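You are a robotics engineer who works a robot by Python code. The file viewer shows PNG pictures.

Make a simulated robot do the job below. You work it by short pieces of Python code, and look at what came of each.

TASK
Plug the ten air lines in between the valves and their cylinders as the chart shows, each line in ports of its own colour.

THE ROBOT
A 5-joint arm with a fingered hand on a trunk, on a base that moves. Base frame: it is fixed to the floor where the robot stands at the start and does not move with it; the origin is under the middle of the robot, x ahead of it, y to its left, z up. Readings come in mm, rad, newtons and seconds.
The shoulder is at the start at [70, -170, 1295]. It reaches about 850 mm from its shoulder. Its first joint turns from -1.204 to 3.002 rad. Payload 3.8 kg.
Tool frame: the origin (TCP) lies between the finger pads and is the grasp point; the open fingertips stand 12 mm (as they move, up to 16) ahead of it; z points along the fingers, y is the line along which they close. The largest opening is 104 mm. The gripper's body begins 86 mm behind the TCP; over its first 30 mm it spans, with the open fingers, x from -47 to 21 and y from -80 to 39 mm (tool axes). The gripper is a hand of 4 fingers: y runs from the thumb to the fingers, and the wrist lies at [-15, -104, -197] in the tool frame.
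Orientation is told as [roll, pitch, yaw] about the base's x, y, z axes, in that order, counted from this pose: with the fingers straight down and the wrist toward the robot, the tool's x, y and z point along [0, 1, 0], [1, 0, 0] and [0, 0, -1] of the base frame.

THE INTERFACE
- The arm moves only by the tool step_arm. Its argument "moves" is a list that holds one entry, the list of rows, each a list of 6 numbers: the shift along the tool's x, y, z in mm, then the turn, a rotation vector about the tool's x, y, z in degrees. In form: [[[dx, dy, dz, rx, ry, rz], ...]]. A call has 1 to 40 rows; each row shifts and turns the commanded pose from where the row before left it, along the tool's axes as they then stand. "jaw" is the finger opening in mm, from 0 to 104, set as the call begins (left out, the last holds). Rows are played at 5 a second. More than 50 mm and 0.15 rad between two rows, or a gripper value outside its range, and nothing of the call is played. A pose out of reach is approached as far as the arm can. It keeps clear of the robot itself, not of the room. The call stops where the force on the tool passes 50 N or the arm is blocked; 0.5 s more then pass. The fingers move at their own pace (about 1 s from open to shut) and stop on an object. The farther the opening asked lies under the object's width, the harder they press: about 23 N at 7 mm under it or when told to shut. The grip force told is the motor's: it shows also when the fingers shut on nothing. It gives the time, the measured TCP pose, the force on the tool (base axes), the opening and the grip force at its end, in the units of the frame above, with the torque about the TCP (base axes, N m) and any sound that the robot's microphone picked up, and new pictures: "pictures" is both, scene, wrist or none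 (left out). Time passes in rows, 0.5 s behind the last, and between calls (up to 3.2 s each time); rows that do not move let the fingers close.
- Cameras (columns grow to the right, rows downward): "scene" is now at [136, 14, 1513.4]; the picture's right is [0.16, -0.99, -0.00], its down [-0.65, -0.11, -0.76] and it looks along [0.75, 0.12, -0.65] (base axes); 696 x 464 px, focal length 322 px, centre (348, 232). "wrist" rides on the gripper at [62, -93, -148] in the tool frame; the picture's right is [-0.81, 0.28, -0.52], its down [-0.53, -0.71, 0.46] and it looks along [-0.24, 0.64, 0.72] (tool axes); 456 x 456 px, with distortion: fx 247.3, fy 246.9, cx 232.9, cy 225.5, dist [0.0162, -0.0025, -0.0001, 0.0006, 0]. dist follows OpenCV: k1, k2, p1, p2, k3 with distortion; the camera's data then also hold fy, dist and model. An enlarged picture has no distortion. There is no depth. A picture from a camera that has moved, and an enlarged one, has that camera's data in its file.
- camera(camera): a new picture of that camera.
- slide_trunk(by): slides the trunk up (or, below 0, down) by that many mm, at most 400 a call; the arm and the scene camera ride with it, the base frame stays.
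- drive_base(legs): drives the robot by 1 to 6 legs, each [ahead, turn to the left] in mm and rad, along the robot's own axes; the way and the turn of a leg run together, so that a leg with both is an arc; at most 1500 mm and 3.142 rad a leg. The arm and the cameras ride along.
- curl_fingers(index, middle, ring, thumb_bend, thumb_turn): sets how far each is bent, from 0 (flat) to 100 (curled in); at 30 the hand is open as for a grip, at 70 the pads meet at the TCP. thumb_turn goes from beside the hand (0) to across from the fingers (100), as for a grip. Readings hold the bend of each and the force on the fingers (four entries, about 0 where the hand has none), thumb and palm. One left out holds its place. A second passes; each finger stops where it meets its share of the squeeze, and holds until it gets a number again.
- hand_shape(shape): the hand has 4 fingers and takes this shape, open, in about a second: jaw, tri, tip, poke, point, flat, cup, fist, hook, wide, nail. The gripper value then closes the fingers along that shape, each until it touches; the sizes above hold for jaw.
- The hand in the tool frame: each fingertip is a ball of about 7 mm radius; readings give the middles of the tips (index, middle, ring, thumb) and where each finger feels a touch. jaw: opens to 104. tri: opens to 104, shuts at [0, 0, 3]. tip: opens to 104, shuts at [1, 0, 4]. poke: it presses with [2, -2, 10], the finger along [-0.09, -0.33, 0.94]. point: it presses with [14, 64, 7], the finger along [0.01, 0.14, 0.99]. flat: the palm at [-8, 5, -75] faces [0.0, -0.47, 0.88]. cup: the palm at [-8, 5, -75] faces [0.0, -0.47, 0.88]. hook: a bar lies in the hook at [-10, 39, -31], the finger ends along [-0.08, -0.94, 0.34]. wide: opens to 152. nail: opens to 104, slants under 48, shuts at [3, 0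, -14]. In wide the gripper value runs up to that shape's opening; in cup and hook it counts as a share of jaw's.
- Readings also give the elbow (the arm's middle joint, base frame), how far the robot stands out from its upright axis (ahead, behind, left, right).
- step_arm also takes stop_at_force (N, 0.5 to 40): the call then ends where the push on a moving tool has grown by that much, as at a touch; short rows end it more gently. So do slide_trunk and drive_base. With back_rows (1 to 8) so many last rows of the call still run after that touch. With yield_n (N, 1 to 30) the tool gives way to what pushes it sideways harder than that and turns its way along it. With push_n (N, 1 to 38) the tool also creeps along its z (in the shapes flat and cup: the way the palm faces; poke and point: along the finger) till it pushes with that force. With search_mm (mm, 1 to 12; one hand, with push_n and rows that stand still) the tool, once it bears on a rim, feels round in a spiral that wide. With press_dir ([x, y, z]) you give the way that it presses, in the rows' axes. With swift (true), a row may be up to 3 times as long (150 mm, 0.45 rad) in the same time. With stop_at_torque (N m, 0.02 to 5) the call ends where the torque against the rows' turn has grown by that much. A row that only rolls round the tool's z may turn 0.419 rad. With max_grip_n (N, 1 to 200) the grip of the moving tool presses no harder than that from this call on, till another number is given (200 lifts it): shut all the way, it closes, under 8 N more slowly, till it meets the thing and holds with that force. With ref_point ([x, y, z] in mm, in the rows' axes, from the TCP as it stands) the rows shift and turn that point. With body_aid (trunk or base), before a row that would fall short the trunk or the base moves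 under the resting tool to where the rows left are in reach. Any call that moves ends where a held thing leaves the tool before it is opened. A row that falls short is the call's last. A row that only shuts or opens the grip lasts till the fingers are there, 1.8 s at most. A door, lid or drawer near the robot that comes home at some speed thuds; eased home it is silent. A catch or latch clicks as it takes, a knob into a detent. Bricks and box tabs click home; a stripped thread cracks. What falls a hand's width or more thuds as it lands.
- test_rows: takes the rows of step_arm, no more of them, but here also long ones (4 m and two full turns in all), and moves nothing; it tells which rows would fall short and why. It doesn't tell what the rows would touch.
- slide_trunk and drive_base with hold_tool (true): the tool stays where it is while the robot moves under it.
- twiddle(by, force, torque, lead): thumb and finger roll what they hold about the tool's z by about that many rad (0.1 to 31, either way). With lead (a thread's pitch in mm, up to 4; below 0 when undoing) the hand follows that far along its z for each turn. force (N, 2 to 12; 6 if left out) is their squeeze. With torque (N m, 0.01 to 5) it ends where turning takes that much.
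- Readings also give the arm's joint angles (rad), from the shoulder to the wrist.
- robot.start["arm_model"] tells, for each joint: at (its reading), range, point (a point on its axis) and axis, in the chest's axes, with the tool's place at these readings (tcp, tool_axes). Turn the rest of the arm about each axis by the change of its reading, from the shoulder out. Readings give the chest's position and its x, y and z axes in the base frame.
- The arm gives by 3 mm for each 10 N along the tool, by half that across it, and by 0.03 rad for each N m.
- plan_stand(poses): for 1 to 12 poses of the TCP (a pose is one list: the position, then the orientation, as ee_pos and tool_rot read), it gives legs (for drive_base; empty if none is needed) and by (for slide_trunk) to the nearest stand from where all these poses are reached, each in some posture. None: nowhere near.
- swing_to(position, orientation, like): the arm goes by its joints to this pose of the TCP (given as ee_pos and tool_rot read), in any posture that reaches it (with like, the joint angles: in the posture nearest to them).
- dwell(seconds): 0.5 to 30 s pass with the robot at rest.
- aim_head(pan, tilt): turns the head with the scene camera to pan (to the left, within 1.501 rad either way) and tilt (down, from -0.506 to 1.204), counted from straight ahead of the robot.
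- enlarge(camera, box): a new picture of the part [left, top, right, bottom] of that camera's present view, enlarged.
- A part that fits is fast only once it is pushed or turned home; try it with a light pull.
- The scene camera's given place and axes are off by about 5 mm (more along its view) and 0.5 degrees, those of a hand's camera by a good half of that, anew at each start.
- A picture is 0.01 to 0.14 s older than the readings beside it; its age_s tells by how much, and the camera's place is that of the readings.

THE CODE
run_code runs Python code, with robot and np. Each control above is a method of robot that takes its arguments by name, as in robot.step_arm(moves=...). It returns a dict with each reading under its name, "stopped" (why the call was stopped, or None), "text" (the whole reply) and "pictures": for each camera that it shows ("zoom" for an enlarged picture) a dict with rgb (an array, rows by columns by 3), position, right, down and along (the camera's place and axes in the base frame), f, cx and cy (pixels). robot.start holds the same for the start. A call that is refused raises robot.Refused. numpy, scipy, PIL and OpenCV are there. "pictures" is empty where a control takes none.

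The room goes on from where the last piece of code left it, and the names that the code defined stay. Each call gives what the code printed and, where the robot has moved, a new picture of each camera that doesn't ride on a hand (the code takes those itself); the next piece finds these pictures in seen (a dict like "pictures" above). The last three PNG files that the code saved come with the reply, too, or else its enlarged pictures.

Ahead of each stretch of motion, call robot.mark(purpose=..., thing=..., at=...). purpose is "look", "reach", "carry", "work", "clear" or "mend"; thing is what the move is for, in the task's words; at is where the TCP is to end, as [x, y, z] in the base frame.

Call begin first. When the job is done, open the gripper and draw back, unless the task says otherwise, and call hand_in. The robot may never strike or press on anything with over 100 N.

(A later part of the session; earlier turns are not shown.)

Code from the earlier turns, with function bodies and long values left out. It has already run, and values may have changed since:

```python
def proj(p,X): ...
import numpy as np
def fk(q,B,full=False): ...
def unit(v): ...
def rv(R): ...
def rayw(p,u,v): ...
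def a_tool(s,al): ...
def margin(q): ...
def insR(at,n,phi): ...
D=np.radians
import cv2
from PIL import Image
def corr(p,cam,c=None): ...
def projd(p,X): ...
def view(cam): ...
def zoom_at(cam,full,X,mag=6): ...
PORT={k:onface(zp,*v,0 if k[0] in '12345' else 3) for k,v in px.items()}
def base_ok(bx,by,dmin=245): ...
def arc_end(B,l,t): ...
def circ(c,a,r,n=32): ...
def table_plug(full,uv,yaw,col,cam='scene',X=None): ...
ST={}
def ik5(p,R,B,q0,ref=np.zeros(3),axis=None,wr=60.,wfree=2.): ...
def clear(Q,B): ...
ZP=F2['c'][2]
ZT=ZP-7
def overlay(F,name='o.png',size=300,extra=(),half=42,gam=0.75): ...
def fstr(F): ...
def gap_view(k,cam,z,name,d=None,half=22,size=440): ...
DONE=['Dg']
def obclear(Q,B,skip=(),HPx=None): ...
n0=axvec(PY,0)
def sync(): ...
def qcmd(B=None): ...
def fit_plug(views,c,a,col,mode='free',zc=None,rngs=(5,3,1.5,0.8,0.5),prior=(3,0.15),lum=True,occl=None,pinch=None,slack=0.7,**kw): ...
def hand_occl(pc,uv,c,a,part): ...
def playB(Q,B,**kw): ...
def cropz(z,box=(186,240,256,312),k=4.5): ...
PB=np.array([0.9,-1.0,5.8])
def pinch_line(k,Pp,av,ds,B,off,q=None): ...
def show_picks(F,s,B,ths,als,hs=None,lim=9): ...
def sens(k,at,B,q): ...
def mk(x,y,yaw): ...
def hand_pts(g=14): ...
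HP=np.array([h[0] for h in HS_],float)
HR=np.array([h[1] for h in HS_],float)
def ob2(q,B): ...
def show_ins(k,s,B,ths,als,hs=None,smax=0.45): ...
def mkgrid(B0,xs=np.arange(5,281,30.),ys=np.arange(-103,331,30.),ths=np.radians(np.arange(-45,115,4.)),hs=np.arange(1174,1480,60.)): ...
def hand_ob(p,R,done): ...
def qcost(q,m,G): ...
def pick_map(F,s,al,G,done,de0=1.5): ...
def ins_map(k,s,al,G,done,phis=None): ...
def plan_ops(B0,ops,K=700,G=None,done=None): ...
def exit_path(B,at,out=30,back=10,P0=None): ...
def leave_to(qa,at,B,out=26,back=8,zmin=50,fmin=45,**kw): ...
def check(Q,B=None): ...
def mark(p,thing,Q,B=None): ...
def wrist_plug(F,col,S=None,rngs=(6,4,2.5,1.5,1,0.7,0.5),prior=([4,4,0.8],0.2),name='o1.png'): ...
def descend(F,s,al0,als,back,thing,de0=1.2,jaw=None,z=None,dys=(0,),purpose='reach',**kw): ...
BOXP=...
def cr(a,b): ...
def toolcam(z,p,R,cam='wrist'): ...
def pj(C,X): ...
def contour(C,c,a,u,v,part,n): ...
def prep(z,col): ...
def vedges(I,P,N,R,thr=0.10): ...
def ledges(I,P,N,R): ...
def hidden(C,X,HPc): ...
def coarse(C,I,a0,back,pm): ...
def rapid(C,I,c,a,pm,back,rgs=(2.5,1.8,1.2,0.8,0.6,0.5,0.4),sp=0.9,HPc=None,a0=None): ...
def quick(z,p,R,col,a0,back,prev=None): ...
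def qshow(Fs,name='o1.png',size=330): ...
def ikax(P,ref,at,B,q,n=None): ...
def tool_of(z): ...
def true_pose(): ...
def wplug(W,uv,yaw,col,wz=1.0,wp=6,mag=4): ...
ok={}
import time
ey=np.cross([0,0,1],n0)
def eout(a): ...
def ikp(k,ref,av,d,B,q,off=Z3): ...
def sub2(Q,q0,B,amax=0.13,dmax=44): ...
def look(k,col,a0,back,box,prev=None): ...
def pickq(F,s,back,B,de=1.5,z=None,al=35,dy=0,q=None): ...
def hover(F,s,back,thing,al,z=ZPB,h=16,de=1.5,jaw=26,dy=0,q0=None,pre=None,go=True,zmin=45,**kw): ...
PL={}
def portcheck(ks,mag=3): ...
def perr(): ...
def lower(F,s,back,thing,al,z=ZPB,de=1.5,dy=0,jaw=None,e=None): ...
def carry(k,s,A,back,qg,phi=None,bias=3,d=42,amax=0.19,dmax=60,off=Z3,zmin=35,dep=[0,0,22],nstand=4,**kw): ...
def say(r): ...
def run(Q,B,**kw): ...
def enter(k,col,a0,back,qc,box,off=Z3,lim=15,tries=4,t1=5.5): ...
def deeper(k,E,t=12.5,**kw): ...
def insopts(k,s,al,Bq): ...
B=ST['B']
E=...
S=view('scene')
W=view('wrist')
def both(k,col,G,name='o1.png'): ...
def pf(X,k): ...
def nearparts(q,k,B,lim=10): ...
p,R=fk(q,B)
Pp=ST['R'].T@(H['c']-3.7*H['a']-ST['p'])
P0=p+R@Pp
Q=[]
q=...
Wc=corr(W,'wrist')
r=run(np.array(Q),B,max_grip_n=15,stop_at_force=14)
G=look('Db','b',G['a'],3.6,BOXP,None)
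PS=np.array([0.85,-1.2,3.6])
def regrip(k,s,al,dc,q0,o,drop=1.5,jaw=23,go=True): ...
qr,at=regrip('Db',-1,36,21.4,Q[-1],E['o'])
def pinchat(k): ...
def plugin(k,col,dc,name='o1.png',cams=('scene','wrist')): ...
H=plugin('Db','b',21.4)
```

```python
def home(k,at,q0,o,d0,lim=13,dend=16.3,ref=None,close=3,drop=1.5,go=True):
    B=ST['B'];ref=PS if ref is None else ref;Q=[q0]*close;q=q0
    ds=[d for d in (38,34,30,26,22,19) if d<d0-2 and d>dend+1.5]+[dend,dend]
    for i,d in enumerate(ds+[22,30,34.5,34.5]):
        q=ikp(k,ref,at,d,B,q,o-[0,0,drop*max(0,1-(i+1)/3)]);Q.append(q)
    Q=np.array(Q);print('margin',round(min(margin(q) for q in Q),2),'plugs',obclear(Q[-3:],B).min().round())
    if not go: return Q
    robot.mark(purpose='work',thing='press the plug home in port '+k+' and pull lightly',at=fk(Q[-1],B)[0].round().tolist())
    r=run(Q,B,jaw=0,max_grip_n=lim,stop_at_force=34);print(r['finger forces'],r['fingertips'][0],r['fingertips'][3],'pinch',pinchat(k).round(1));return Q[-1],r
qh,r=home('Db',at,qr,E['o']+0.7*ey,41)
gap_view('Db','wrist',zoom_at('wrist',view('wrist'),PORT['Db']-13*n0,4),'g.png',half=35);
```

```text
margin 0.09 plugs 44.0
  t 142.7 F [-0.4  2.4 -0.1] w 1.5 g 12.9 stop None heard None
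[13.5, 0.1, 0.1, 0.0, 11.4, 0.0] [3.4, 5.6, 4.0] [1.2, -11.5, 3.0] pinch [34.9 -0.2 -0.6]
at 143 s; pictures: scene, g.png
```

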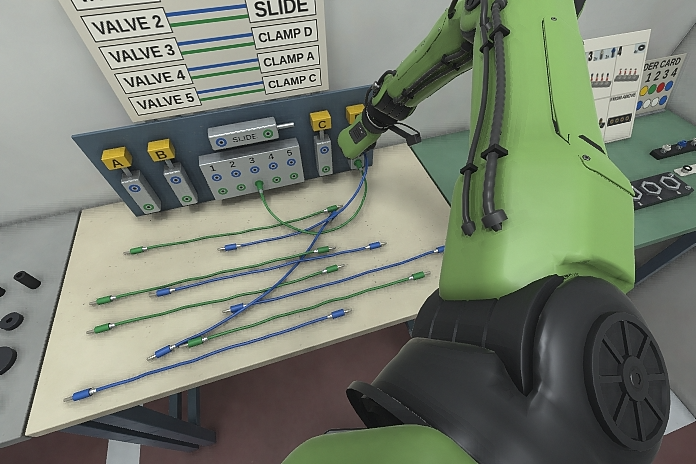

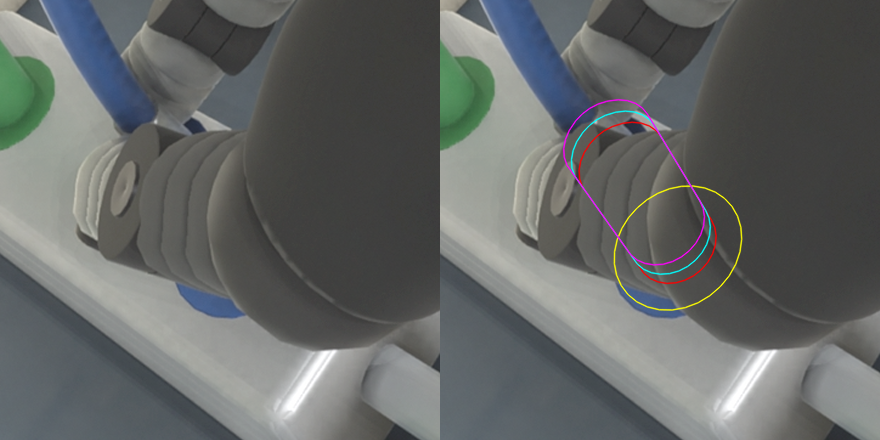

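```python
print(r['text'][-700:]);print(list(r.keys()))
```

```text
th: 1.5
grasp_force: 12.9
shape: tip
bend: [69.0, 100.0, 100.0, 67.0, 100.0]
finger forces: [13.5, 0.1, 0.1, 0.0, 11.4, 0.0]
fingertips: [[3.4, 5.6, 4.0], [-8.0, -3.7, -57.4], [-25.1, -4.8, -66.0], [1.2, -11.5, 3.0]]
touch: [[1.9, 2.4, 4.2], -, -, [0.7, -7.0, 4.1]]
joint angles: [-0.986, 2.136, 0.0, 1.363, 0.0, 0.222, 0.757]
elbow: [633.6, -231.7, 1368.1]
joints allow a turn about the tool's z of: [0.0, 0.0]
trunk travel left (down, up): [-747.0, 193.0]
robot x, y, heading: [181.5, 16.8, 0.577]
stands out: [562.0, 272.0, 309.0, 583.0]
chest position: [185.5, 17.3, 1296.4]
chest axes: [[0.8377, 0.5461, -0.0004], [-0.5461, 0.8377, -0.0001], [0.0003, 0.0003, 1.0]]
head pan, tilt: [-0.819, 0.92]
['stopped', 'text', 'clock', 'ee_pos', 'tool_rot', 'contact_force', 'torque', 'gripper_width', 'grasp_force', 'shape', 'bend', 'finger forces', 'fingertips', 'touch', 'joint angles', 'elbow', "joints allow a turn about the tool's z of", 'trunk travel left (down, up)', 'robot x, y, heading', 'stands out', 'chest position', 'chest axes', 'head pan, tilt', 'pictures']
at 143 s; pictures: none, as the robot has not moved
```

```python
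def depthview(k,cams=('wrist','scene'),name='g.png',half=26,size=520,dc=(13,16,19,22),cen=30):
    ims=[]
    for cam in cams:
        X=PORT[k]-cen*n0;z=zoom_at(cam,view(cam),X,6);pc=corr(z,cam);sc=pc['f']/((X-pc['position'])@pc['along']);uv=proj(pc,X);kk=size/(2*half*sc)
        M=np.array([[kk,0,size/2-kk*uv[0]],[0,kk,size/2-kk*uv[1]]]);im=cv2.warpAffine(z['rgb'],M,(size,size),flags=cv2.INTER_CUBIC);im=(255*(im/255.)**0.7).astype(np.uint8)
        T=lambda p:np.round((p@M[:,:2].T+M[:,2])*16).astype(np.int32)
        for d,c in zip(dc,((255,0,0),(0,255,255),(255,0,255),(255,255,0))):
            cv2.polylines(im,[T(proj(pc,circ(PORT[k]-(d+23)*n0,n0,3.3)))],True,c,1,cv2.LINE_AA,4)
            if d in (dc[0],dc[-1]): cv2.polylines(im,[T(proj(pc,circ(PORT[k]-(d+13)*n0,n0,7)))],True,c,1,cv2.LINE_AA,4)
        ims.append(im)
    Image.fromarray(np.hstack(ims)).save(name)
depthview('Db')
```

```text
at 143 s; pictures: g.png
```

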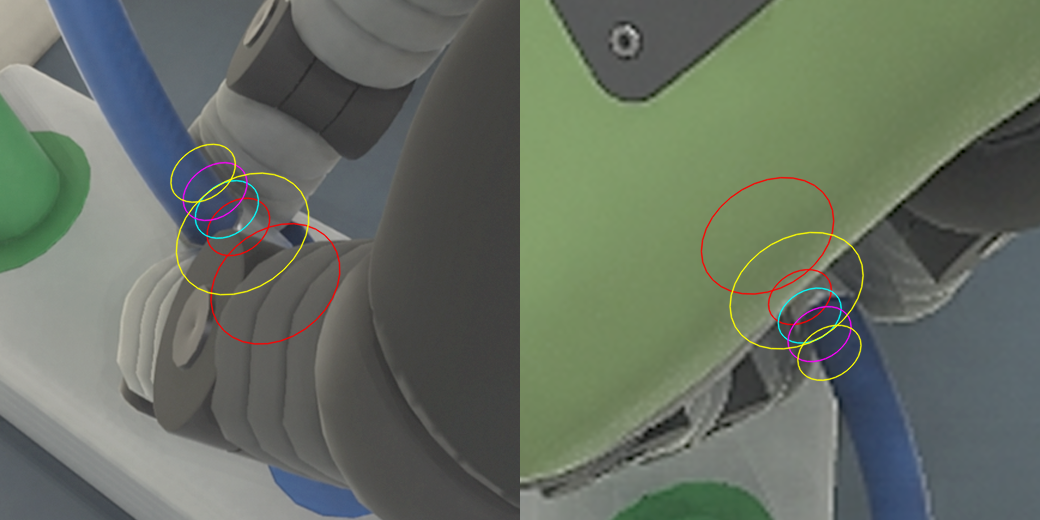

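```python
PSF=np.array([1.3,-2.5,3.9]);o2=E['o']+0.7*ey
def pushto(k,at,q0,o,ds,ref=PSF,pre=0,**kw):
    B=ST['B'];Q=[q0]*pre;q=q0
    for d in ds: q=ikp(k,ref,at,d,B,q,o);Q.append(q)
    Q=np.array(Q);r=run(Q,B,**kw);print('  margin %.2f'%min(margin(q) for q in Q),r['finger forces'],r.get('touch'),r['fingertips'][0],r['fingertips'][3]);return Q[-1],r
qh,r=pushto('Db',at,qh,o2,(30,25,20,16,13.5,13.5),stop_at_force=33);print('pinch',pinchat('Db').round(1));print(r['text'][-200:])
```

```text
t 144.4 F [-9.5 -1.6  5.5] w 2.0 g 12.8 stop stopped in row 6: the force on the tool changed by as much as was asked; the commanded pose now lies on the row's line, as far along as the tool got heard snap
  margin 0.08 [13.0, 0.0, 0.0, 0.1, 17.3, 0.0] [[1.7, -2.0, 3.2], None, None, [2.2, -10.8, 4.4]] [2.6, 2.2, 3.2] [4.8, -15.0, 4.2]
pinch [27.7  3.9 -7.3]
3, 1.0]]
head pan, tilt: [-0.819, 0.92]
heard: snap
stopped in row 6: the force on the tool changed by as much as was asked; the commanded pose now lies on the row's line, as far along as the tool got
at 144 s; pictures: scene
```

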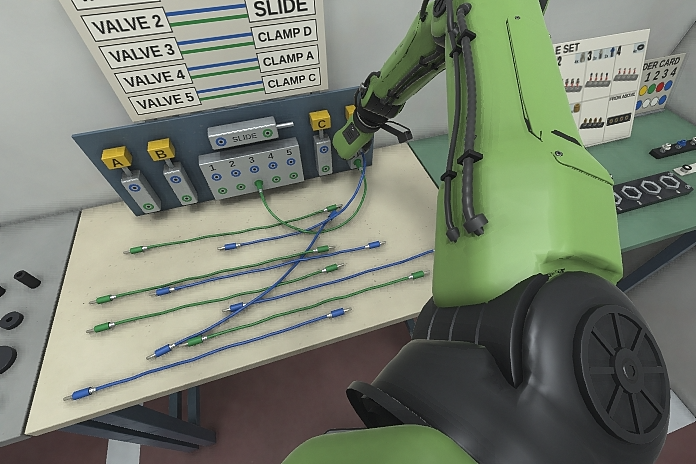

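```python
DONE.append('Db');sync();qh=qcmd()
print(pf(fk(qh,B)[0]+fk(qh,B)[1]@PSF,'Db').round(1))
qh,r=pushto('Db',at,qh,o2,(31,35,38,38,38));print('pinch',pinchat('Db').round(1));depthview('Db')
```

```text
sync: meas-cmd [-3.6  2.1  0.2] [4. 2. 1.]
[23.  -2.  -6.3]
  t 145.8 F [ 4.9  0.5 -4.8] w 0.1 g 12.3 stop None heard None
  margin 0.15 [9.0, 0.0, 0.1, 0.0, 7.7, 0.1] [[-0.2, 0.1, -0.2], None, None, [-3.1, -6.6, 2.0]] [2.4, 2.9, 4.1] [-2.0, -11.5, 3.4]
pinch [34.1 -2.8 -1.7]
at 146 s; pictures: scene, g.png
```

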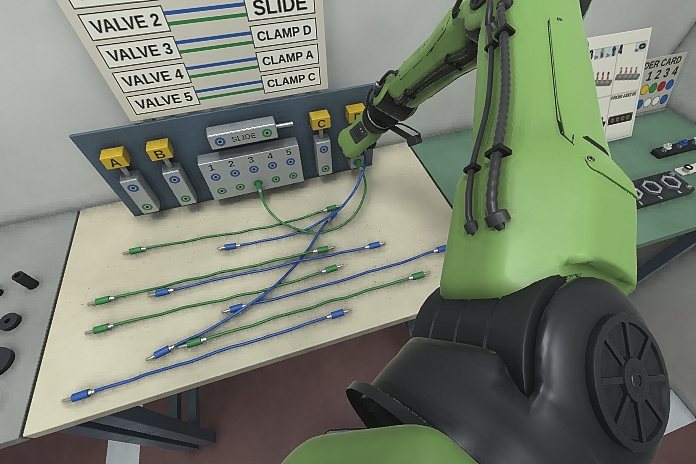

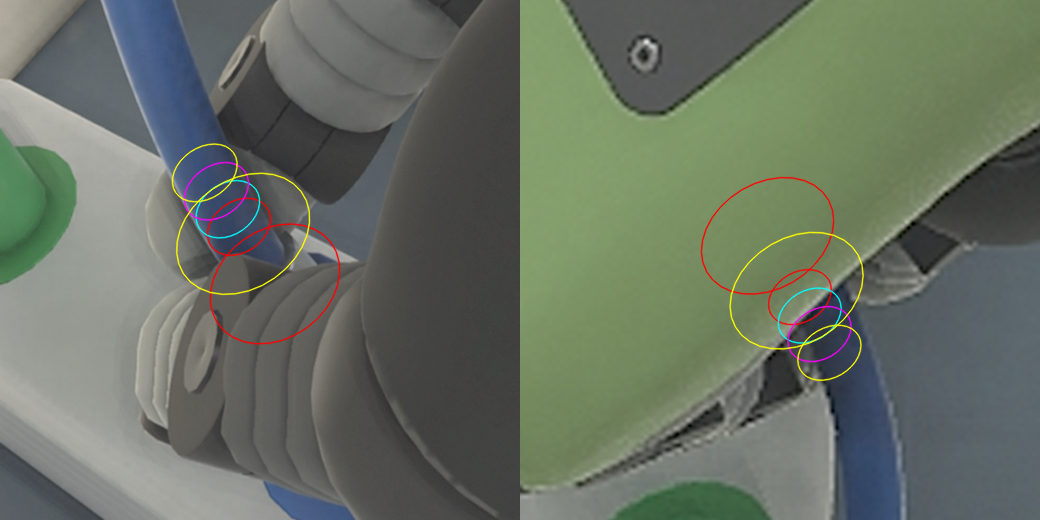

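```python
def topview(name='top.png',S=None,x0=500,x1=1000,y0=-400,y1=560,k=1.3,tiles=True):
    S=view('scene') if S is None else S;pc=corr(S,'scene');Y,X=np.meshgrid(np.arange(y1,y0,-1/k),np.arange(x1,x0,-1/k));P=np.stack([X,Y,X*0+ZT+5],-1)
    uv=proj(pc,P.reshape(-1,3)).reshape(*X.shape,2).astype(np.float32);im=cv2.remap(S['rgb'],uv[...,0],uv[...,1],cv2.INTER_CUBIC)
    if tiles:
        for cy in (400,100,-200):
            c=proj(pc,np.array([760,cy,ZT]));
            if not(0<c[0]<696 and 0<c[1]<464): continue
            z=zoom_at('scene',S,np.array([760.,cy,ZT]),2.6);u=proj(corr(z,'scene'),P.reshape(-1,3)).reshape(*X.shape,2).astype(np.float32)
            m=(u[...,0]>1)&(u[...,0]<694)&(u[...,1]>1)&(u[...,1]<462);im[m]=cv2.remap(z['rgb'],u[...,0],u[...,1],cv2.INTER_CUBIC)[m]
    for x in range(x0+100,x1,100): r_=int((x1-x)*k);im[r_,::4]=0;cv2.putText(im,str(x),(2,r_-2),0,0.45,(200,0,0),1)
    for y in range(y0+100,y1,100): c_=int((y1-y)*k);im[::4,c_]=0;cv2.putText(im,str(y),(c_+2,im.shape[0]-4),0,0.45,(200,0,0),1)
    Image.fromarray(im).save(name);return S
S=topview()
Gd=mkgrid(ST['B']);print(type(Gd),{k:(np.shape(v)) for k,v in Gd.items()} if isinstance(Gd,dict) else [np.shape(v) for v in Gd]);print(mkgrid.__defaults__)
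t=time.time();pm_=pick_map(PL['g1L'],1,35,Gd,DONE);print(time.time()-t,[np.shape(x) for x in pm_]);t=time.time();im_=ins_map('Ag',1,35,Gd,DONE);print(time.time()-t,[np.shape(x) for x in im_])
```

```text
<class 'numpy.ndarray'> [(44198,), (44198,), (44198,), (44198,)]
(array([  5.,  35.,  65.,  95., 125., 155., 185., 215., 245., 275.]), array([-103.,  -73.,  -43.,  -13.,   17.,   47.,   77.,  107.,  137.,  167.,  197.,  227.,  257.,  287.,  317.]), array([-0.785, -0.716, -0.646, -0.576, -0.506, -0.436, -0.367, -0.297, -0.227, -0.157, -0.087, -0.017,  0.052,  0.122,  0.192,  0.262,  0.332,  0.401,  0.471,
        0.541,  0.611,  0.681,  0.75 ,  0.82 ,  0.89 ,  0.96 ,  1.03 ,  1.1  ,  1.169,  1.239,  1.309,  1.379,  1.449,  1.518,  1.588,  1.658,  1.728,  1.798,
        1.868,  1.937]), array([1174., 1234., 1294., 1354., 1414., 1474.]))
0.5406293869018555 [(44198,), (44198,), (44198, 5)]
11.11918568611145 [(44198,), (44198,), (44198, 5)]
at 146 s; pictures: top.png
```

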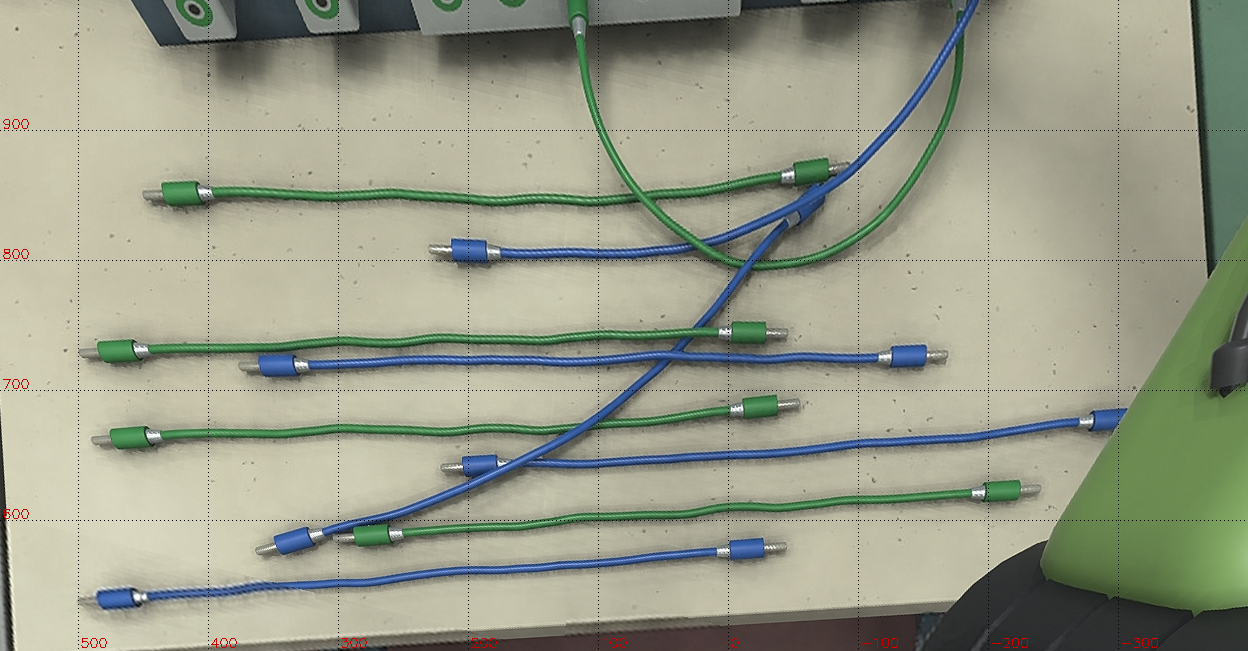

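```python
HPo,HRo=hand_pts(14)
def plugobs(k):
    d=np.array([7,19,31,45,60,78,95]);dz=np.array([0,0,0,-1,-5,-12,-22]);return PORT[k]-d[:,None]*n0+np.c_[0*d,0*d,dz],np.array([7,7,5,3,3,3,3])
def neigh(k,s,al,ph,d):
    R=insR(a_tool(s,D(al)),n0,D(ph));X=PORT[k]-d*n0-R@PB+HPo@R.T;o={}
    for j in PORT:
        if j==k: continue
        P,rr=plugobs(j);c=(np.linalg.norm(X[:,None]-P[None],axis=2)-HRo[:,None]-rr[None]).min(0);o[j]=(c[:3].min(),c[3:].min())
    return o,R
for s,d in ((-1,22),(1,29)):
    print('mode',s)
    for k in ('4g','4b','Cg','Cb'):
        for ph in (-90,-70,-50,-30,-15,0,15,30,50,70,90):
            o,R=neigh(k,s,38,ph,d)
            print(k,ph,'z',R[:,2].round(1)[1:],' '.join(f'{j}({a:.0f},{b:.0f})' for j,(a,b) in o.items() if min(a,b)<3))
```

```text
mode -1
4g -90 z [-0.7 -0. ] 1b(26,-4) 2b(22,-22) 2g(2,-21) 3b(5,-12) 3g(-11,-5)
4g -70 z [-0.7 -0.3] 2b(7,-16) 2g(-3,-6) 3b(9,-7) 3g(-13,-4) Sb(37,-24)
4g -50 z [-0.6 -0.5] 2b(2,-5) 3b(-4,-8) 3g(-4,-9) 4b(-3,-11) Sb(40,2)
4g -30 z [-0.4 -0.7] 3b(-9,-8) 3g(3,-4) 4b(2,-4) Sg(30,-13)
4g -15 z [-0.2 -0.8] 3b(-5,-7) 4b(-8,-1) Sg(23,-26)
4g 0 z [ 0.  -0.8] 3b(9,-0) 4b(-11,-6) 5b(5,-7) Sg(26,-0)
4g 15 z [ 0.2 -0.8] 4b(-11,0) 5b(9,-15)
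4g 30 z [ 0.4 -0.7] 4b(-7,-7) 5b(-0,-3) 5g(-1,-2) Cb(31,-2)
4g 50 z [ 0.6 -0.5] 4b(2,-6) 5b(1,-6) 5g(-3,-13) Cb(27,-29) Db(52,-8)
4g 70 z [ 0.8 -0.3] 4b(6,2) 5b(-9,-11) 5g(-4,-1) Cg(21,-28) Dg(54,-6)
4g 90 z [ 0.8 -0. ] 5b(10,-7) 5g(-11,-7) Cg(23,-4)
4b -90 z [-0.7 -0. ] 2b(2,-21) 3b(-11,-5) Sb(40,-9)
4b -70 z [-0.7 -0.3] 2b(-3,-6) 3b(-13,-4) Sb(24,-23)
4b -50 z [-0.6 -0.5] 3b(-4,-9)
4b -30 z [-0.4 -0.7] 3b(3,-4) Sg(21,-11)
4b -15 z [-0.2 -0.8] Sg(14,-16)
4b 0 z [ 0.  -0.8] Sg(3,-19)
4b 15 z [ 0.2 -0.8] Sg(-3,-15)
4b 30 z [ 0.4 -0.7] 5b(-1,-2) Sg(1,-4)
4b 50 z [ 0.6 -0.5] 5b(-3,-13) Cb(30,-3) Db(48,2)
4b 70 z [ 0.8 -0.3] 5b(-4,-1) Cb(20,-25) Db(61,2) Dg(48,-0)
4b 90 z [ 0.8 -0. ] 5b(-11,-7) 5g(5,-3) Cg(24,-31)
Cg -90 z [-0.7 -0. ] 4b(24,-6) 5b(23,-19) 5g(2,-19) Sg(55,-2)
Cg -70 z [-0.7 -0.3] 5b(7,-16) 5g(-5,-9) Sg(38,-19)
Cg -50 z [-0.6 -0.5] 5b(-0,-8) Cb(6,-6)
Cg -30 z [-0.4 -0.7] Cb(8,-12)
Cg -15 z [-0.2 -0.8] Cb(-1,1)
Cg 0 z [ 0.  -0.8] Cb(-2,-2)
Cg 15 z [ 0.2 -0.8] Cb(-9,-7)
Cg 30 z [ 0.4 -0.7] Cb(-4,-8) Db(19,-5)
Cg 50 z [ 0.6 -0.5] Cb(12,-1) Db(8,-26)
Cg 70 z [ 0.8 -0.3] Db(8,-2) Dg(16,-15)
Cg 90 z [ 0.8 -0. ] Dg(2,-21)
Cb -90 z [-0.7 -0. ] 5b(-4,-15) Sg(29,-29)
Cb -70 z [-0.7 -0.3] 
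Cb -50 z [-0.6 -0.5] 
Cb -30 z [-0.4 -0.7] 
Cb -15 z [-0.2 -0.8] 
Cb 0 z [ 0.  -0.8] 
Cb 15 z [ 0.2 -0.8] 
Cb 30 z [ 0.4 -0.7] 
Cb 50 z [ 0.6 -0.5] 
Cb 70 z [ 0.8 -0.3] Db(16,-15)
Cb 90 z [ 0.8 -0. ] Db(2,-21)
mode 1
4g -90 z [-0.7 -0. ] 2b(32,3) 2g(32,-16) 3b(9,-9)
4g -70 z [-0.7 -0.3] 1g(50,1) 2b(36,-15) 2g(30,-9) 3b(13,-12) 3g(12,-2) 4b(8,2)
4g -50 z [-0.6 -0.5] 1b(44,1) 2b(38,-13) 3b(25,-5) 3g(5,-11) 4b(1,-8)
4g -30 z [-0.4 -0.7] 3b(24,-6) 3g(5,-1) 4b(6,-3)
4g -15 z [-0.2 -0.8] 3b(16,-9)
4g 0 z [ 0.  -0.8] 3b(13,-8) 4b(23,-1) 5b(9,1)
4g 15 z [ 0.2 -0.8] 4b(15,-1) 5b(12,-11) Sg(57,-3)
4g 30 z [ 0.4 -0.7] 4b(8,-3) 5b(19,-9) 5g(3,-1) Sg(43,-8)
4g 50 z [ 0.6 -0.5] 4b(4,-9) 5b(29,-12) 5g(1,-7)
4g 70 z [ 0.8 -0.3] 5b(18,-6) 5g(11,-11)
4g 90 z [ 0.8 -0. ] 5b(13,-9) 5g(23,-11)
4b -90 z [-0.7 -0. ] 2b(32,-16) 2g(34,-0) 3g(13,-1)
4b -70 z [-0.7 -0.3] 1b(50,1) 2b(30,-9) 3b(12,-2)
4b -50 z [-0.6 -0.5] 3b(5,-11)
4b -30 z [-0.4 -0.7] 3b(5,-1) Sb(54,-7)
4b -15 z [-0.2 -0.8] Sb(47,3) Sg(27,-10)
4b 0 z [ 0.  -0.8] Sg(32,-20)
4b 15 z [ 0.2 -0.8] Sg(35,-16)
4b 30 z [ 0.4 -0.7] 5b(3,-1) Sg(29,-13)
4b 50 z [ 0.6 -0.5] 5b(1,-7) Sg(31,3)
4b 70 z [ 0.8 -0.3] 5b(11,-11)
4b 90 z [ 0.8 -0. ] 5b(23,-11)
Cg -90 z [-0.7 -0. ] 5b(29,0) 5g(31,-19)
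Cg -70 z [-0.7 -0.3] 3g(32,-6) 4g(52,-0) 5b(34,-17) 5g(29,-11)
Cg -50 z [-0.6 -0.5] 3b(25,-18) 4b(46,-0) 5b(37,-14) Cb(8,-6)
Cg -30 z [-0.4 -0.7] 5b(32,2) Cb(11,-10)
Cg -15 z [-0.2 -0.8] Cb(18,-9) Sg(24,-16)
Cg 0 z [ 0.  -0.8] Cb(27,-3)
Cg 15 z [ 0.2 -0.8] Cb(23,2)
Cg 30 z [ 0.4 -0.7] Cb(15,-8)
Cg 50 z [ 0.6 -0.5] Cb(13,-9)
Cg 70 z [ 0.8 -0.3] Db(40,-12)
Cg 90 z [ 0.8 -0. ] Db(39,-13) Dg(32,-4)
Cb -90 z [-0.7 -0. ] 3g(33,-2) 5b(34,-14)
Cb -70 z [-0.7 -0.3] 3b(26,-17) 4b(47,3) 5b(27,1)
Cb -50 z [-0.6 -0.5] 
Cb -30 z [-0.4 -0.7] Sg(37,3)
Cb -15 z [-0.2 -0.8] 
Cb 0 z [ 0.  -0.8] 
Cb 15 z [ 0.2 -0.8] 
Cb 30 z [ 0.4 -0.7] 
Cb 50 z [ 0.6 -0.5] 
Cb 70 z [ 0.8 -0.3] 
Cb 90 z [ 0.8 -0. ] Db(32,-4)
at 146 s; pictures: none, as the robot has not moved
```

```python
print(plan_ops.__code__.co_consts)
GX,GY,GT,GH=Gd
def opmap(F,s,als,k,phis,done=None,G=Gd):
    done=DONE if done is None else done;best=np.full(len(G[0]),np.inf);info=np.zeros((len(G[0]),13))
    for al in als:
        c1,p1,Q1=pick_map(F,s,al,G,done);i=np.where(np.isfinite(c1))[0]
        if not len(i): continue
        c2,p2,Q2=ins_map(k,s,al,G[:,i],done,phis=np.array(phis,float));c=c1[i]+c2+0.15*np.abs(Q1[i]-Q2).max(1);u=c<best[i]
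        best[i[u]]=c[u];info[i[u]]=np.c_[np.full(u.sum(),al),p1[i[u]],p2[u],Q1[i[u]],Q2[u]]
    return best,info
def showmap(m,n=8,G=Gd,extra=0):
    b,I=m;c=b+extra;print('feasible',np.isfinite(c).sum())
    for i in np.argsort(c)[:n]:
        if np.isfinite(c[i]): print(' ',G[0][i],G[1][i],round(np.degrees(G[2][i])),round(G[3][i]),'cost %.2f'%b[i],'al %d de %d phi %d'%tuple(I[i,:3]),I[i,3:8].round(1),I[i,8:].round(1))
t=time.time()
mA=opmap(PL['g1L'],1,range(26,48,3),'Ag',np.arange(-90,91,3.));print(time.time()-t)
b,I=mA
for lo in range(-90,91,15):
    m=np.isfinite(b)&(I[:,2]>=lo)&(I[:,2]<lo+15)
    if m.any(): print('phi',lo,end=' ');showmap((np.where(m,b,np.inf),I),2)
```

```text
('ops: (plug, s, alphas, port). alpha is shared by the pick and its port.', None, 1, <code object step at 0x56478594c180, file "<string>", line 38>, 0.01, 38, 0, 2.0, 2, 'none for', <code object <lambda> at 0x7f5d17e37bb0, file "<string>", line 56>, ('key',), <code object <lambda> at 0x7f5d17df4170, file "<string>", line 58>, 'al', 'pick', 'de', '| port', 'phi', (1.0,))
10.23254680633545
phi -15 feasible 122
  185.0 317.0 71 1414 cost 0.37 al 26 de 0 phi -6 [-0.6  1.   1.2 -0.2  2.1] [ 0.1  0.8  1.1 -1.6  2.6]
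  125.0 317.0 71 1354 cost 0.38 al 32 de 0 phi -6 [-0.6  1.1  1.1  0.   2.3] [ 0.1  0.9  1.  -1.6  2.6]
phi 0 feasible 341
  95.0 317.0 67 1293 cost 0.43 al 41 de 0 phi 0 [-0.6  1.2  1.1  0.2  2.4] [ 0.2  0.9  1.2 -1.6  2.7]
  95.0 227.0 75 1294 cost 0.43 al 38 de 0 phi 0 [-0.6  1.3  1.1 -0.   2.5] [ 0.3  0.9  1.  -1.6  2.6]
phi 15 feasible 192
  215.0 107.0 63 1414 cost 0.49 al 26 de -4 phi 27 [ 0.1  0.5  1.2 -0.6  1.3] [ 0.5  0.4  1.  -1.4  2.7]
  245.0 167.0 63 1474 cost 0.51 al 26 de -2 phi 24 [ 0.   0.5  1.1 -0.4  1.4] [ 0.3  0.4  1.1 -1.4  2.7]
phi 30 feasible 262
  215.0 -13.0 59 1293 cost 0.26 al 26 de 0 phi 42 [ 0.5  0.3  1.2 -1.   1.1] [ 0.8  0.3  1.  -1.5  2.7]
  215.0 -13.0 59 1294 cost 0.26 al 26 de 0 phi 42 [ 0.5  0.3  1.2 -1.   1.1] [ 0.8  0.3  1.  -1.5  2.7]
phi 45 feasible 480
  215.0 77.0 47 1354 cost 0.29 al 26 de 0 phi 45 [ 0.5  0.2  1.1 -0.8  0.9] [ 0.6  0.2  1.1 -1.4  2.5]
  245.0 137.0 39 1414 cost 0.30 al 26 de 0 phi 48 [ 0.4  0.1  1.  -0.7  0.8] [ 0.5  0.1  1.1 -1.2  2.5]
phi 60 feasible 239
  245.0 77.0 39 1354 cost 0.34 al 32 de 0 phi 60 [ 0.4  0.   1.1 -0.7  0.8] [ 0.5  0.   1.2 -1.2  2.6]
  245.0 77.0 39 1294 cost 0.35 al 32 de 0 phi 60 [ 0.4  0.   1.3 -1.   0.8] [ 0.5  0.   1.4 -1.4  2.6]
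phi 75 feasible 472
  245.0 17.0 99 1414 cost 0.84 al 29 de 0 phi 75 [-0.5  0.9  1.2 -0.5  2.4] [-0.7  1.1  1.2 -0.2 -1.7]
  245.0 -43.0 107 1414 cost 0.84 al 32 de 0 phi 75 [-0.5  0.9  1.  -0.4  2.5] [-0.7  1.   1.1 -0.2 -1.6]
at 146 s; pictures: none, as the robot has not moved
```

```python
m4=opmap(mk(862,-25,-84),-1,range(26,50,3),'4g',np.arange(-39,10,3.),done=DONE+['Ag']);showmap(m4,6)
B=ST['B'];mv=np.hypot(GX-B[0],GY-B[1])/400+np.abs(GT-B[2])*0.3+np.abs(GH-B[3])/800
both_=np.isfinite(m4[0])&np.isfinite(mA[0]);print(both_.sum())
showmap((np.where(both_,mA[0],np.inf),mA[1]),6,extra=m4[0]+mv);showmap((np.where(both_,m4[0],np.inf),m4[1]),6,extra=mA[0]+mv)
print('near');showmap(mA,6,extra=mv);showmap(m4,6,extra=mv)
```

```text
feasible 391
  245.0 -103.0 91 1474 cost 0.29 al 41 de 0 phi -21 [-0.3  0.7  1.  -1.3  1.2] [-0.8  1.   1.3 -0.3  0.4]
  245.0 -73.0 87 1474 cost 0.31 al 38 de 0 phi -18 [-0.3  0.7  1.1 -1.2  1.2] [-0.8  1.   1.3 -0.2  0.4]
  215.0 -103.0 91 1474 cost 0.31 al 41 de 0 phi -18 [-0.2  0.7  0.8 -1.2  1.2] [-0.7  1.   1.1 -0.2  0.4]
  245.0 -103.0 87 1474 cost 0.32 al 35 de 0 phi -12 [-0.3  0.7  1.1 -1.2  1.2] [-0.7  1.   1.2 -0.1  0.4]
  215.0 -73.0 87 1474 cost 0.33 al 38 de 0 phi -15 [-0.3  0.7  0.9 -1.1  1.2] [-0.7  1.   1.1 -0.1  0.4]
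  215.0 -43.0 87 1474 cost 0.34 al 41 de 0 phi -21 [-0.3  0.7  0.9 -1.1  1.2] [-0.8  1.   1.1 -0.2  0.3]
126
feasible 126
  245.0 16.2 67 1414 cost 0.61 al 26 de 0 phi 36 [ 0.3  0.4  1.  -0.7  1.3] [ 0.5  0.4  0.9 -1.3  2.8]
  245.0 17.0 67 1414 cost 0.61 al 26 de 0 phi 36 [ 0.3  0.4  1.  -0.7  1.3] [ 0.5  0.4  0.9 -1.3  2.8]
  245.0 16.2 71 1414 cost 0.58 al 26 de 0 phi 30 [ 0.2  0.5  1.1 -0.7  1.4] [ 0.5  0.4  0.9 -1.4  2.8]
  245.0 17.0 71 1414 cost 0.59 al 26 de 0 phi 30 [ 0.2  0.5  1.1 -0.7  1.4] [ 0.5  0.4  0.9 -1.4  2.8]
  245.0 47.0 67 1414 cost 0.51 al 26 de 0 phi 30 [ 0.2  0.4  1.1 -0.7  1.3] [ 0.5  0.4  1.  -1.4  2.7]
  245.0 -13.0 71 1414 cost 0.83 al 29 de 0 phi 36 [ 0.3  0.4  1.  -0.6  1.4] [ 0.5  0.4  0.9 -1.3  2.9]
feasible 126
  245.0 16.2 67 1414 cost 0.73 al 35 de 4 phi -9 [-0.3  0.8  1.5 -1.4  1. ] [-0.8  1.2  1.5 -0.1  0.4]
  245.0 17.0 67 1414 cost 0.74 al 35 de 4 phi -9 [-0.3  0.8  1.5 -1.4  1. ] [-0.8  1.2  1.5 -0.1  0.4]
  245.0 16.2 71 1414 cost 0.81 al 38 de 2 phi -21 [-0.4  0.8  1.4 -1.4  1.1] [-0.9  1.3  1.5 -0.3  0.4]
  245.0 17.0 71 1414 cost 0.82 al 38 de 2 phi -21 [-0.4  0.8  1.4 -1.4  1.1] [-0.9  1.3  1.5 -0.3  0.4]
  245.0 47.0 67 1414 cost 0.93 al 38 de 4 phi -18 [-0.4  0.8  1.4 -1.3  1. ] [-0.9  1.3  1.5 -0.2  0.4]
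  245.0 -13.0 71 1414 cost 0.66 al 38 de 4 phi -15 [-0.3  0.8  1.4 -1.4  1. ] [-0.8  1.2  1.5 -0.3  0.4]
near
feasible 2108
  215.0 16.2 55 1294 cost 0.27 al 26 de 0 phi 42 [ 0.5  0.3  1.2 -1.   1. ] [ 0.7  0.3  1.1 -1.5  2.6]
  215.0 16.2 55 1293 cost 0.27 al 26 de 0 phi 42 [ 0.5  0.3  1.2 -1.   1. ] [ 0.7  0.3  1.1 -1.5  2.6]
  215.0 17.0 55 1294 cost 0.27 al 26 de 0 phi 42 [ 0.5  0.3  1.2 -1.   1. ] [ 0.7  0.3  1.1 -1.5  2.6]
  215.0 17.0 55 1293 cost 0.27 al 26 de 0 phi 42 [ 0.5  0.3  1.2 -1.   1. ] [ 0.7  0.3  1.1 -1.5  2.6]
  185.7 16.2 47 1234 cost 0.32 al 29 de 0 phi 51 [ 0.7  0.1  1.1 -1.   0.9] [ 0.9  0.1  1.  -1.5  2.6]
  215.0 17.0 51 1293 cost 0.30 al 29 de 0 phi 51 [ 0.5  0.2  1.2 -0.9  1. ] [ 0.7  0.2  1.1 -1.4  2.7]
feasible 391
  215.0 -13.0 83 1474 cost 0.37 al 38 de 0 phi -18 [-0.4  0.7  1.  -1.1  1.2] [-0.8  1.   1.1 -0.1  0.3]
  215.0 17.0 79 1474 cost 0.47 al 35 de 0 phi -12 [-0.4  0.8  1.1 -1.1  1.2] [-0.7  1.   1.1  0.1  0.4]
  215.0 16.2 79 1474 cost 0.47 al 35 de 0 phi -12 [-0.4  0.8  1.1 -1.1  1.2] [-0.7  1.   1.1  0.1  0.3]
  215.0 -43.0 87 1474 cost 0.34 al 41 de 0 phi -21 [-0.3  0.7  0.9 -1.1  1.2] [-0.8  1.   1.1 -0.2  0.3]
  215.0 -43.0 83 1474 cost 0.38 al 35 de 0 phi -12 [-0.3  0.7  1.  -1.1  1.2] [-0.7  1.   1.1  0.   0.4]
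  185.0 -13.0 75 1414 cost 0.59 al 41 de 2 phi -15 [-0.2  0.8  1.1 -1.3  1. ] [-0.8  1.2  1.3 -0.1  0.4]
at 146 s; pictures: none, as the robot has not moved
```

```python
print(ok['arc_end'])
def arcgrid(B,Ls,Ts,Hs):
    o=[(*arc_end(B,l,D(t))[:3],h,l,t) for l in Ls for t in Ts for h in Hs];o=np.array([x for x in o if base_ok(x[0],x[1])]).T;return o[:4],o[4:]
Ga,LT=arcgrid(B,range(0,141,20),range(8,62,2),range(1234,1485,30))
mA=opmap(PL['g1L'],1,range(28,42,2),'Ag',np.arange(9,61,3.),G=Ga);m4=opmap(mk(862,-25,-84),-1,range(30,50,2),'4g',np.arange(-30,1,3.),done=DONE+['Ag'],G=Ga)
for l in range(0,141,20):
    m=LT[0]==l;print('L',l)
    showmap((np.where(m,mA[0],np.inf),mA[1]),2,G=Ga);showmap((np.where(m,m4[0],np.inf),m4[1]),2,G=Ga)
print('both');showmap(mA,4,G=Ga,extra=m4[0]);showmap(m4,4,G=Ga,extra=mA[0])
```

```text
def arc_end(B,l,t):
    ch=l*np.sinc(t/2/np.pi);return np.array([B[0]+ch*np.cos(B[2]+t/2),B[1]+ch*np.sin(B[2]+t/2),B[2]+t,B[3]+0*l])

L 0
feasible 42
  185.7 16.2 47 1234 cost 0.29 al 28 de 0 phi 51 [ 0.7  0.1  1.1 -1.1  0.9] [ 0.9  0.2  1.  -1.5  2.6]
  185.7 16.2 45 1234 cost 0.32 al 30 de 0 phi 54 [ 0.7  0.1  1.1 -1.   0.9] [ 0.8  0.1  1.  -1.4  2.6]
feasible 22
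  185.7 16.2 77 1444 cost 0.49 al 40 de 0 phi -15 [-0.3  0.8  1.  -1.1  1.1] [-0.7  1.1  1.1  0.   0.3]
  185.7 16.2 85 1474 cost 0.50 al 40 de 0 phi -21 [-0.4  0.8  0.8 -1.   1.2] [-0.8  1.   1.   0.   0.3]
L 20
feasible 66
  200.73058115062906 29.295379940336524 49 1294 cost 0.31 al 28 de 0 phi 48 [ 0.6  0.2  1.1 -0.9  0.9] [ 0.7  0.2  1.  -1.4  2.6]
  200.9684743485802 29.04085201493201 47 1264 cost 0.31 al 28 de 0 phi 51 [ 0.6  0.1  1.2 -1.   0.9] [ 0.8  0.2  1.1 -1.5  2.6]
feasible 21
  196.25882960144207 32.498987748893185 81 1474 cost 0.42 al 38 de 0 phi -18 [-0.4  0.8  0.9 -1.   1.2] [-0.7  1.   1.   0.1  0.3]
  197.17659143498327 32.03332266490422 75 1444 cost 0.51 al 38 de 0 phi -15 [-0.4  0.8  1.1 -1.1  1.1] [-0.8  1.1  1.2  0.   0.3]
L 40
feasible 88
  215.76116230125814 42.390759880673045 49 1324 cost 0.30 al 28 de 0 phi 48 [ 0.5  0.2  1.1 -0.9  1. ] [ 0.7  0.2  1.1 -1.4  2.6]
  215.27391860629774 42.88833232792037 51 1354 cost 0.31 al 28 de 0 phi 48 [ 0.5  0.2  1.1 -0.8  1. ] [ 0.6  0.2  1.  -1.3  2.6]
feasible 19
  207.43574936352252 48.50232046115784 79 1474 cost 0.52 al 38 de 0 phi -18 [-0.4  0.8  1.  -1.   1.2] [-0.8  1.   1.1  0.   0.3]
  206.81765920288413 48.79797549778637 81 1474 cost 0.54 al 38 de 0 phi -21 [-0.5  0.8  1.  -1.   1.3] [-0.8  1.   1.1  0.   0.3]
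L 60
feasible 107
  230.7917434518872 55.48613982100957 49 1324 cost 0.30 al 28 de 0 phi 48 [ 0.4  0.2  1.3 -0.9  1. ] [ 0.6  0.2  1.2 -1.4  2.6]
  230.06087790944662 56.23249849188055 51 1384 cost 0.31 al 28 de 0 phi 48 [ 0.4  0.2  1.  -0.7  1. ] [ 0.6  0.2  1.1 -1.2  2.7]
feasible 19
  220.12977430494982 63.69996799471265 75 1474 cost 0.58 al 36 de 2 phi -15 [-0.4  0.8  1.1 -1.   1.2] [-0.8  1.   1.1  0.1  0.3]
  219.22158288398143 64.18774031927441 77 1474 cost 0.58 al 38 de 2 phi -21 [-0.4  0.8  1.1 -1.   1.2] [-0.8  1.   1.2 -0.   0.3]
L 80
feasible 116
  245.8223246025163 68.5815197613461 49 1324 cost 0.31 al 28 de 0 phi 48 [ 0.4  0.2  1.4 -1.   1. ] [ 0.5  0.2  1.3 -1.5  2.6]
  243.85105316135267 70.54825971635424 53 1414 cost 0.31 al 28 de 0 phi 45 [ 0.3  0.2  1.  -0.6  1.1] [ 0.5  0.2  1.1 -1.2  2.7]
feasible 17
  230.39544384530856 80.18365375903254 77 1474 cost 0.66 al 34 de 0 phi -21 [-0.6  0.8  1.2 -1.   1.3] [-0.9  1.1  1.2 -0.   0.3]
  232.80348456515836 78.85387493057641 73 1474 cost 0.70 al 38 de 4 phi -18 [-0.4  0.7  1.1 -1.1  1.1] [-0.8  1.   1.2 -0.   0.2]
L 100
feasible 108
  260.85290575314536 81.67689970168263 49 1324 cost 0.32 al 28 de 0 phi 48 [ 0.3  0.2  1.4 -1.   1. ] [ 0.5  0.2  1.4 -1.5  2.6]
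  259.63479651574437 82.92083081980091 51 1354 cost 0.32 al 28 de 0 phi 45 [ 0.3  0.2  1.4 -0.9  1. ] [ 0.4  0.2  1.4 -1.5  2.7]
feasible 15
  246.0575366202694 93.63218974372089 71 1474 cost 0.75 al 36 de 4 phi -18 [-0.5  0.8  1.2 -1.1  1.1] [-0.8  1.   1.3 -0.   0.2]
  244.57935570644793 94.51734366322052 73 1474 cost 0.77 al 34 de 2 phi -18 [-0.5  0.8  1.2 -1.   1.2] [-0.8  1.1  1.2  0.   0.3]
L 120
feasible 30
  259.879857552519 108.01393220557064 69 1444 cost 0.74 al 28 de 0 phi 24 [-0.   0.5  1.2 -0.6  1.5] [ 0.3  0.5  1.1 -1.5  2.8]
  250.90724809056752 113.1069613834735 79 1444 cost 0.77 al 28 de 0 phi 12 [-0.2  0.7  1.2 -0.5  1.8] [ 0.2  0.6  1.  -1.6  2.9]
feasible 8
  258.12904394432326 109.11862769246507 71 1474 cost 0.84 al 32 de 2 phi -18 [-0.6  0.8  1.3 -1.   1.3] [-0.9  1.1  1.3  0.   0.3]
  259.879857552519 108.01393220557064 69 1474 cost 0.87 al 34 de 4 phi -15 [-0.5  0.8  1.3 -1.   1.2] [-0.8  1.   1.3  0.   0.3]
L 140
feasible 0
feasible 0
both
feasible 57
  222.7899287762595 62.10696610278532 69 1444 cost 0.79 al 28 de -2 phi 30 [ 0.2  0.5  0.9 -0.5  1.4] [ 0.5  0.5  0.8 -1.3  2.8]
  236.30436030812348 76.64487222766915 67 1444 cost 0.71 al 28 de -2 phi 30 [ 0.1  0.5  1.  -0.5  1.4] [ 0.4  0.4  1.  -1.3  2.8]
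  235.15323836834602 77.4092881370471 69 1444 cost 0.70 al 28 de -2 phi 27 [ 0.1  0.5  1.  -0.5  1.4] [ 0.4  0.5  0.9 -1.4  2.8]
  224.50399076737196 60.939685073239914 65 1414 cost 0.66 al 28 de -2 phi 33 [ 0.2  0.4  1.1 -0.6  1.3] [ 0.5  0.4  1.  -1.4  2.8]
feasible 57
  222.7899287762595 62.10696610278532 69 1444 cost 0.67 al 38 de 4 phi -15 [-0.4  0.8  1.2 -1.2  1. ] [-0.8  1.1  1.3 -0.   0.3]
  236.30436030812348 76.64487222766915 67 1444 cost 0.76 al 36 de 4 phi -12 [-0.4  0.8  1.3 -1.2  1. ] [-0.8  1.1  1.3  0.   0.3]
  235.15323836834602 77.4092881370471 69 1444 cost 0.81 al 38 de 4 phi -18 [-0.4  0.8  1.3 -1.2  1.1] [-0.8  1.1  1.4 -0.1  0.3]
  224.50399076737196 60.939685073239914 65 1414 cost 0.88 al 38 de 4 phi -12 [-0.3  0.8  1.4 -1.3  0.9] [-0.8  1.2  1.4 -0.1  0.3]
at 146 s; pictures: none, as the robot has not moved
```

```python
from scipy.optimize import minimize
def rod(P0,t0,P1=None,t1=None,Lg=120.,L=422.,N=20,init=None,k1=3.0):
    """hose from P0 along t0; the far end at P1 (along t1 if given). Gives the points and the bending moment at P0 in units of EI/mm"""
    ds=L/N;zt=ZT+3
    if init is None:
        cp=np.array([P0,P0+t0*190,P1-(t1*190 if t1 is not None else unit(P1-P0-t0*150)*100),P1]);u=np.linspace(0,1,N+1)[:,None]
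        X=(1-u)**3*cp[0]+3*u*(1-u)**2*cp[1]+3*u*u*(1-u)*cp[2]+u**3*cp[3]
    else: X=init
    T0=np.diff(X,axis=0);T0/=np.linalg.norm(T0,axis=1)[:,None]
    def f(x):
        V=x.reshape(N,3);nv=np.linalg.norm(V,axis=1)[:,None];T=V/nv;X=P0+np.cumsum(T,0)*ds;d=np.diff(T,axis=0)
        E=(d**2).sum()/2+((T[0]-t0)**2).sum();G=np.zeros_like(T);G[1:]+=d;G[:-1]-=d;G[0]+=2*(T[0]-t0)
        if t1 is not None: E+=((T[-1]-t1)**2).sum();G[-1]+=2*(T[-1]-t1)
        gX=np.zeros_like(X);w=ds*ds/Lg**3;E+=w*(X[:,2]-zt).sum();gX[:,2]+=w;pe=np.clip(zt-X[:,2],0,None);E+=0.002*(pe**2).sum();gX[:,2]-=0.004*pe
        e=X[-1]-P1;E+=0.001*k1*e@e;gX[-1]+=0.002*k1*e;G+=np.cumsum(gX[::-1],0)[::-1]*ds
        G=(G-T*(G*T).sum(1)[:,None])/nv;return E+0.05*((nv-1)**2).sum(),(G+0.1*(nv-1)*T).ravel()
    x=minimize(f,T0.ravel(),jac=True,method='L-BFGS-B',options=dict(maxiter=1500,ftol=1e-13,gtol=1e-8)).x.reshape(N,3);T=x/np.linalg.norm(x,axis=1)[:,None]
    return np.r_[[P0],P0+np.cumsum(T,0)*ds],np.cross(t0,T[0])*2/ds
def loop(k1,k2,Lg=120.): return rod(PORT[k1]-36*n0,-n0,PORT[k2]-36*n0,n0,Lg)
def tail(k,c,a,Lg=120.): return rod(PORT[k]-36*n0,-n0,np.r_[(c-23*a)[:2],ZP],a,Lg,k1=0.3)
PL['b1L']=table_plug(S,tuple(proj(corr(S,'scene'),np.array([807,200,ZP]))),88,'b');print(fstr(PL['b1L']))
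W=view('wrist');Wc=corr(W,'wrist');z=zoom_at('scene',S,np.array([840,0,880.]),3.2);im=z['rgb'].copy();iw=cv2.resize(W['rgb'],(684,684))
for Lg,c in ((80,(255,0,0)),(120,(255,255,0)),(170,(255,0,255))):
    for X,M in (loop('3g','Dg',Lg),tail('Db',PL['b1L']['c'],PL['b1L']['a'],Lg)):
        print(Lg,'moment (left,up) x1000',round(M@ey*1000,1),round(M[2]*1000,1),'apex',X[10].round())
        for u in proj(corr(z,'scene'),X): cv2.circle(im,tuple(u.round().astype(int)),2,c,-1)
        for x in X:
            if (x-Wc['position'])@Wc['along']>30: cv2.circle(iw,tuple((np.ravel(projd(Wc,x))*1.5).round().astype(int)),2,c,-1)
Image.fromarray(im).save('a.png');Image.fromarray(iw).save('b.png')
```

```text
c [805.4 197.7 857.3] yaw 87.6 pit 0.1 n [153] med [0.1]
80 moment (left,up) x1000 -14.4 7.7 apex [806. -34. 853.]
80 moment (left,up) x1000 -23.2 -12.5 apex [833. -39. 859.]
120 moment (left,up) x1000 -9.4 8.2 apex [804. -34. 853.]
120 moment (left,up) x1000 -13.5 -12.0 apex [819. -36. 876.]
170 moment (left,up) x1000 -3.6 7.6 apex [793. -35. 885.]
170 moment (left,up) x1000 -8.5 -11.2 apex [810. -33. 895.]
at 146 s; pictures: a.png, b.png
```

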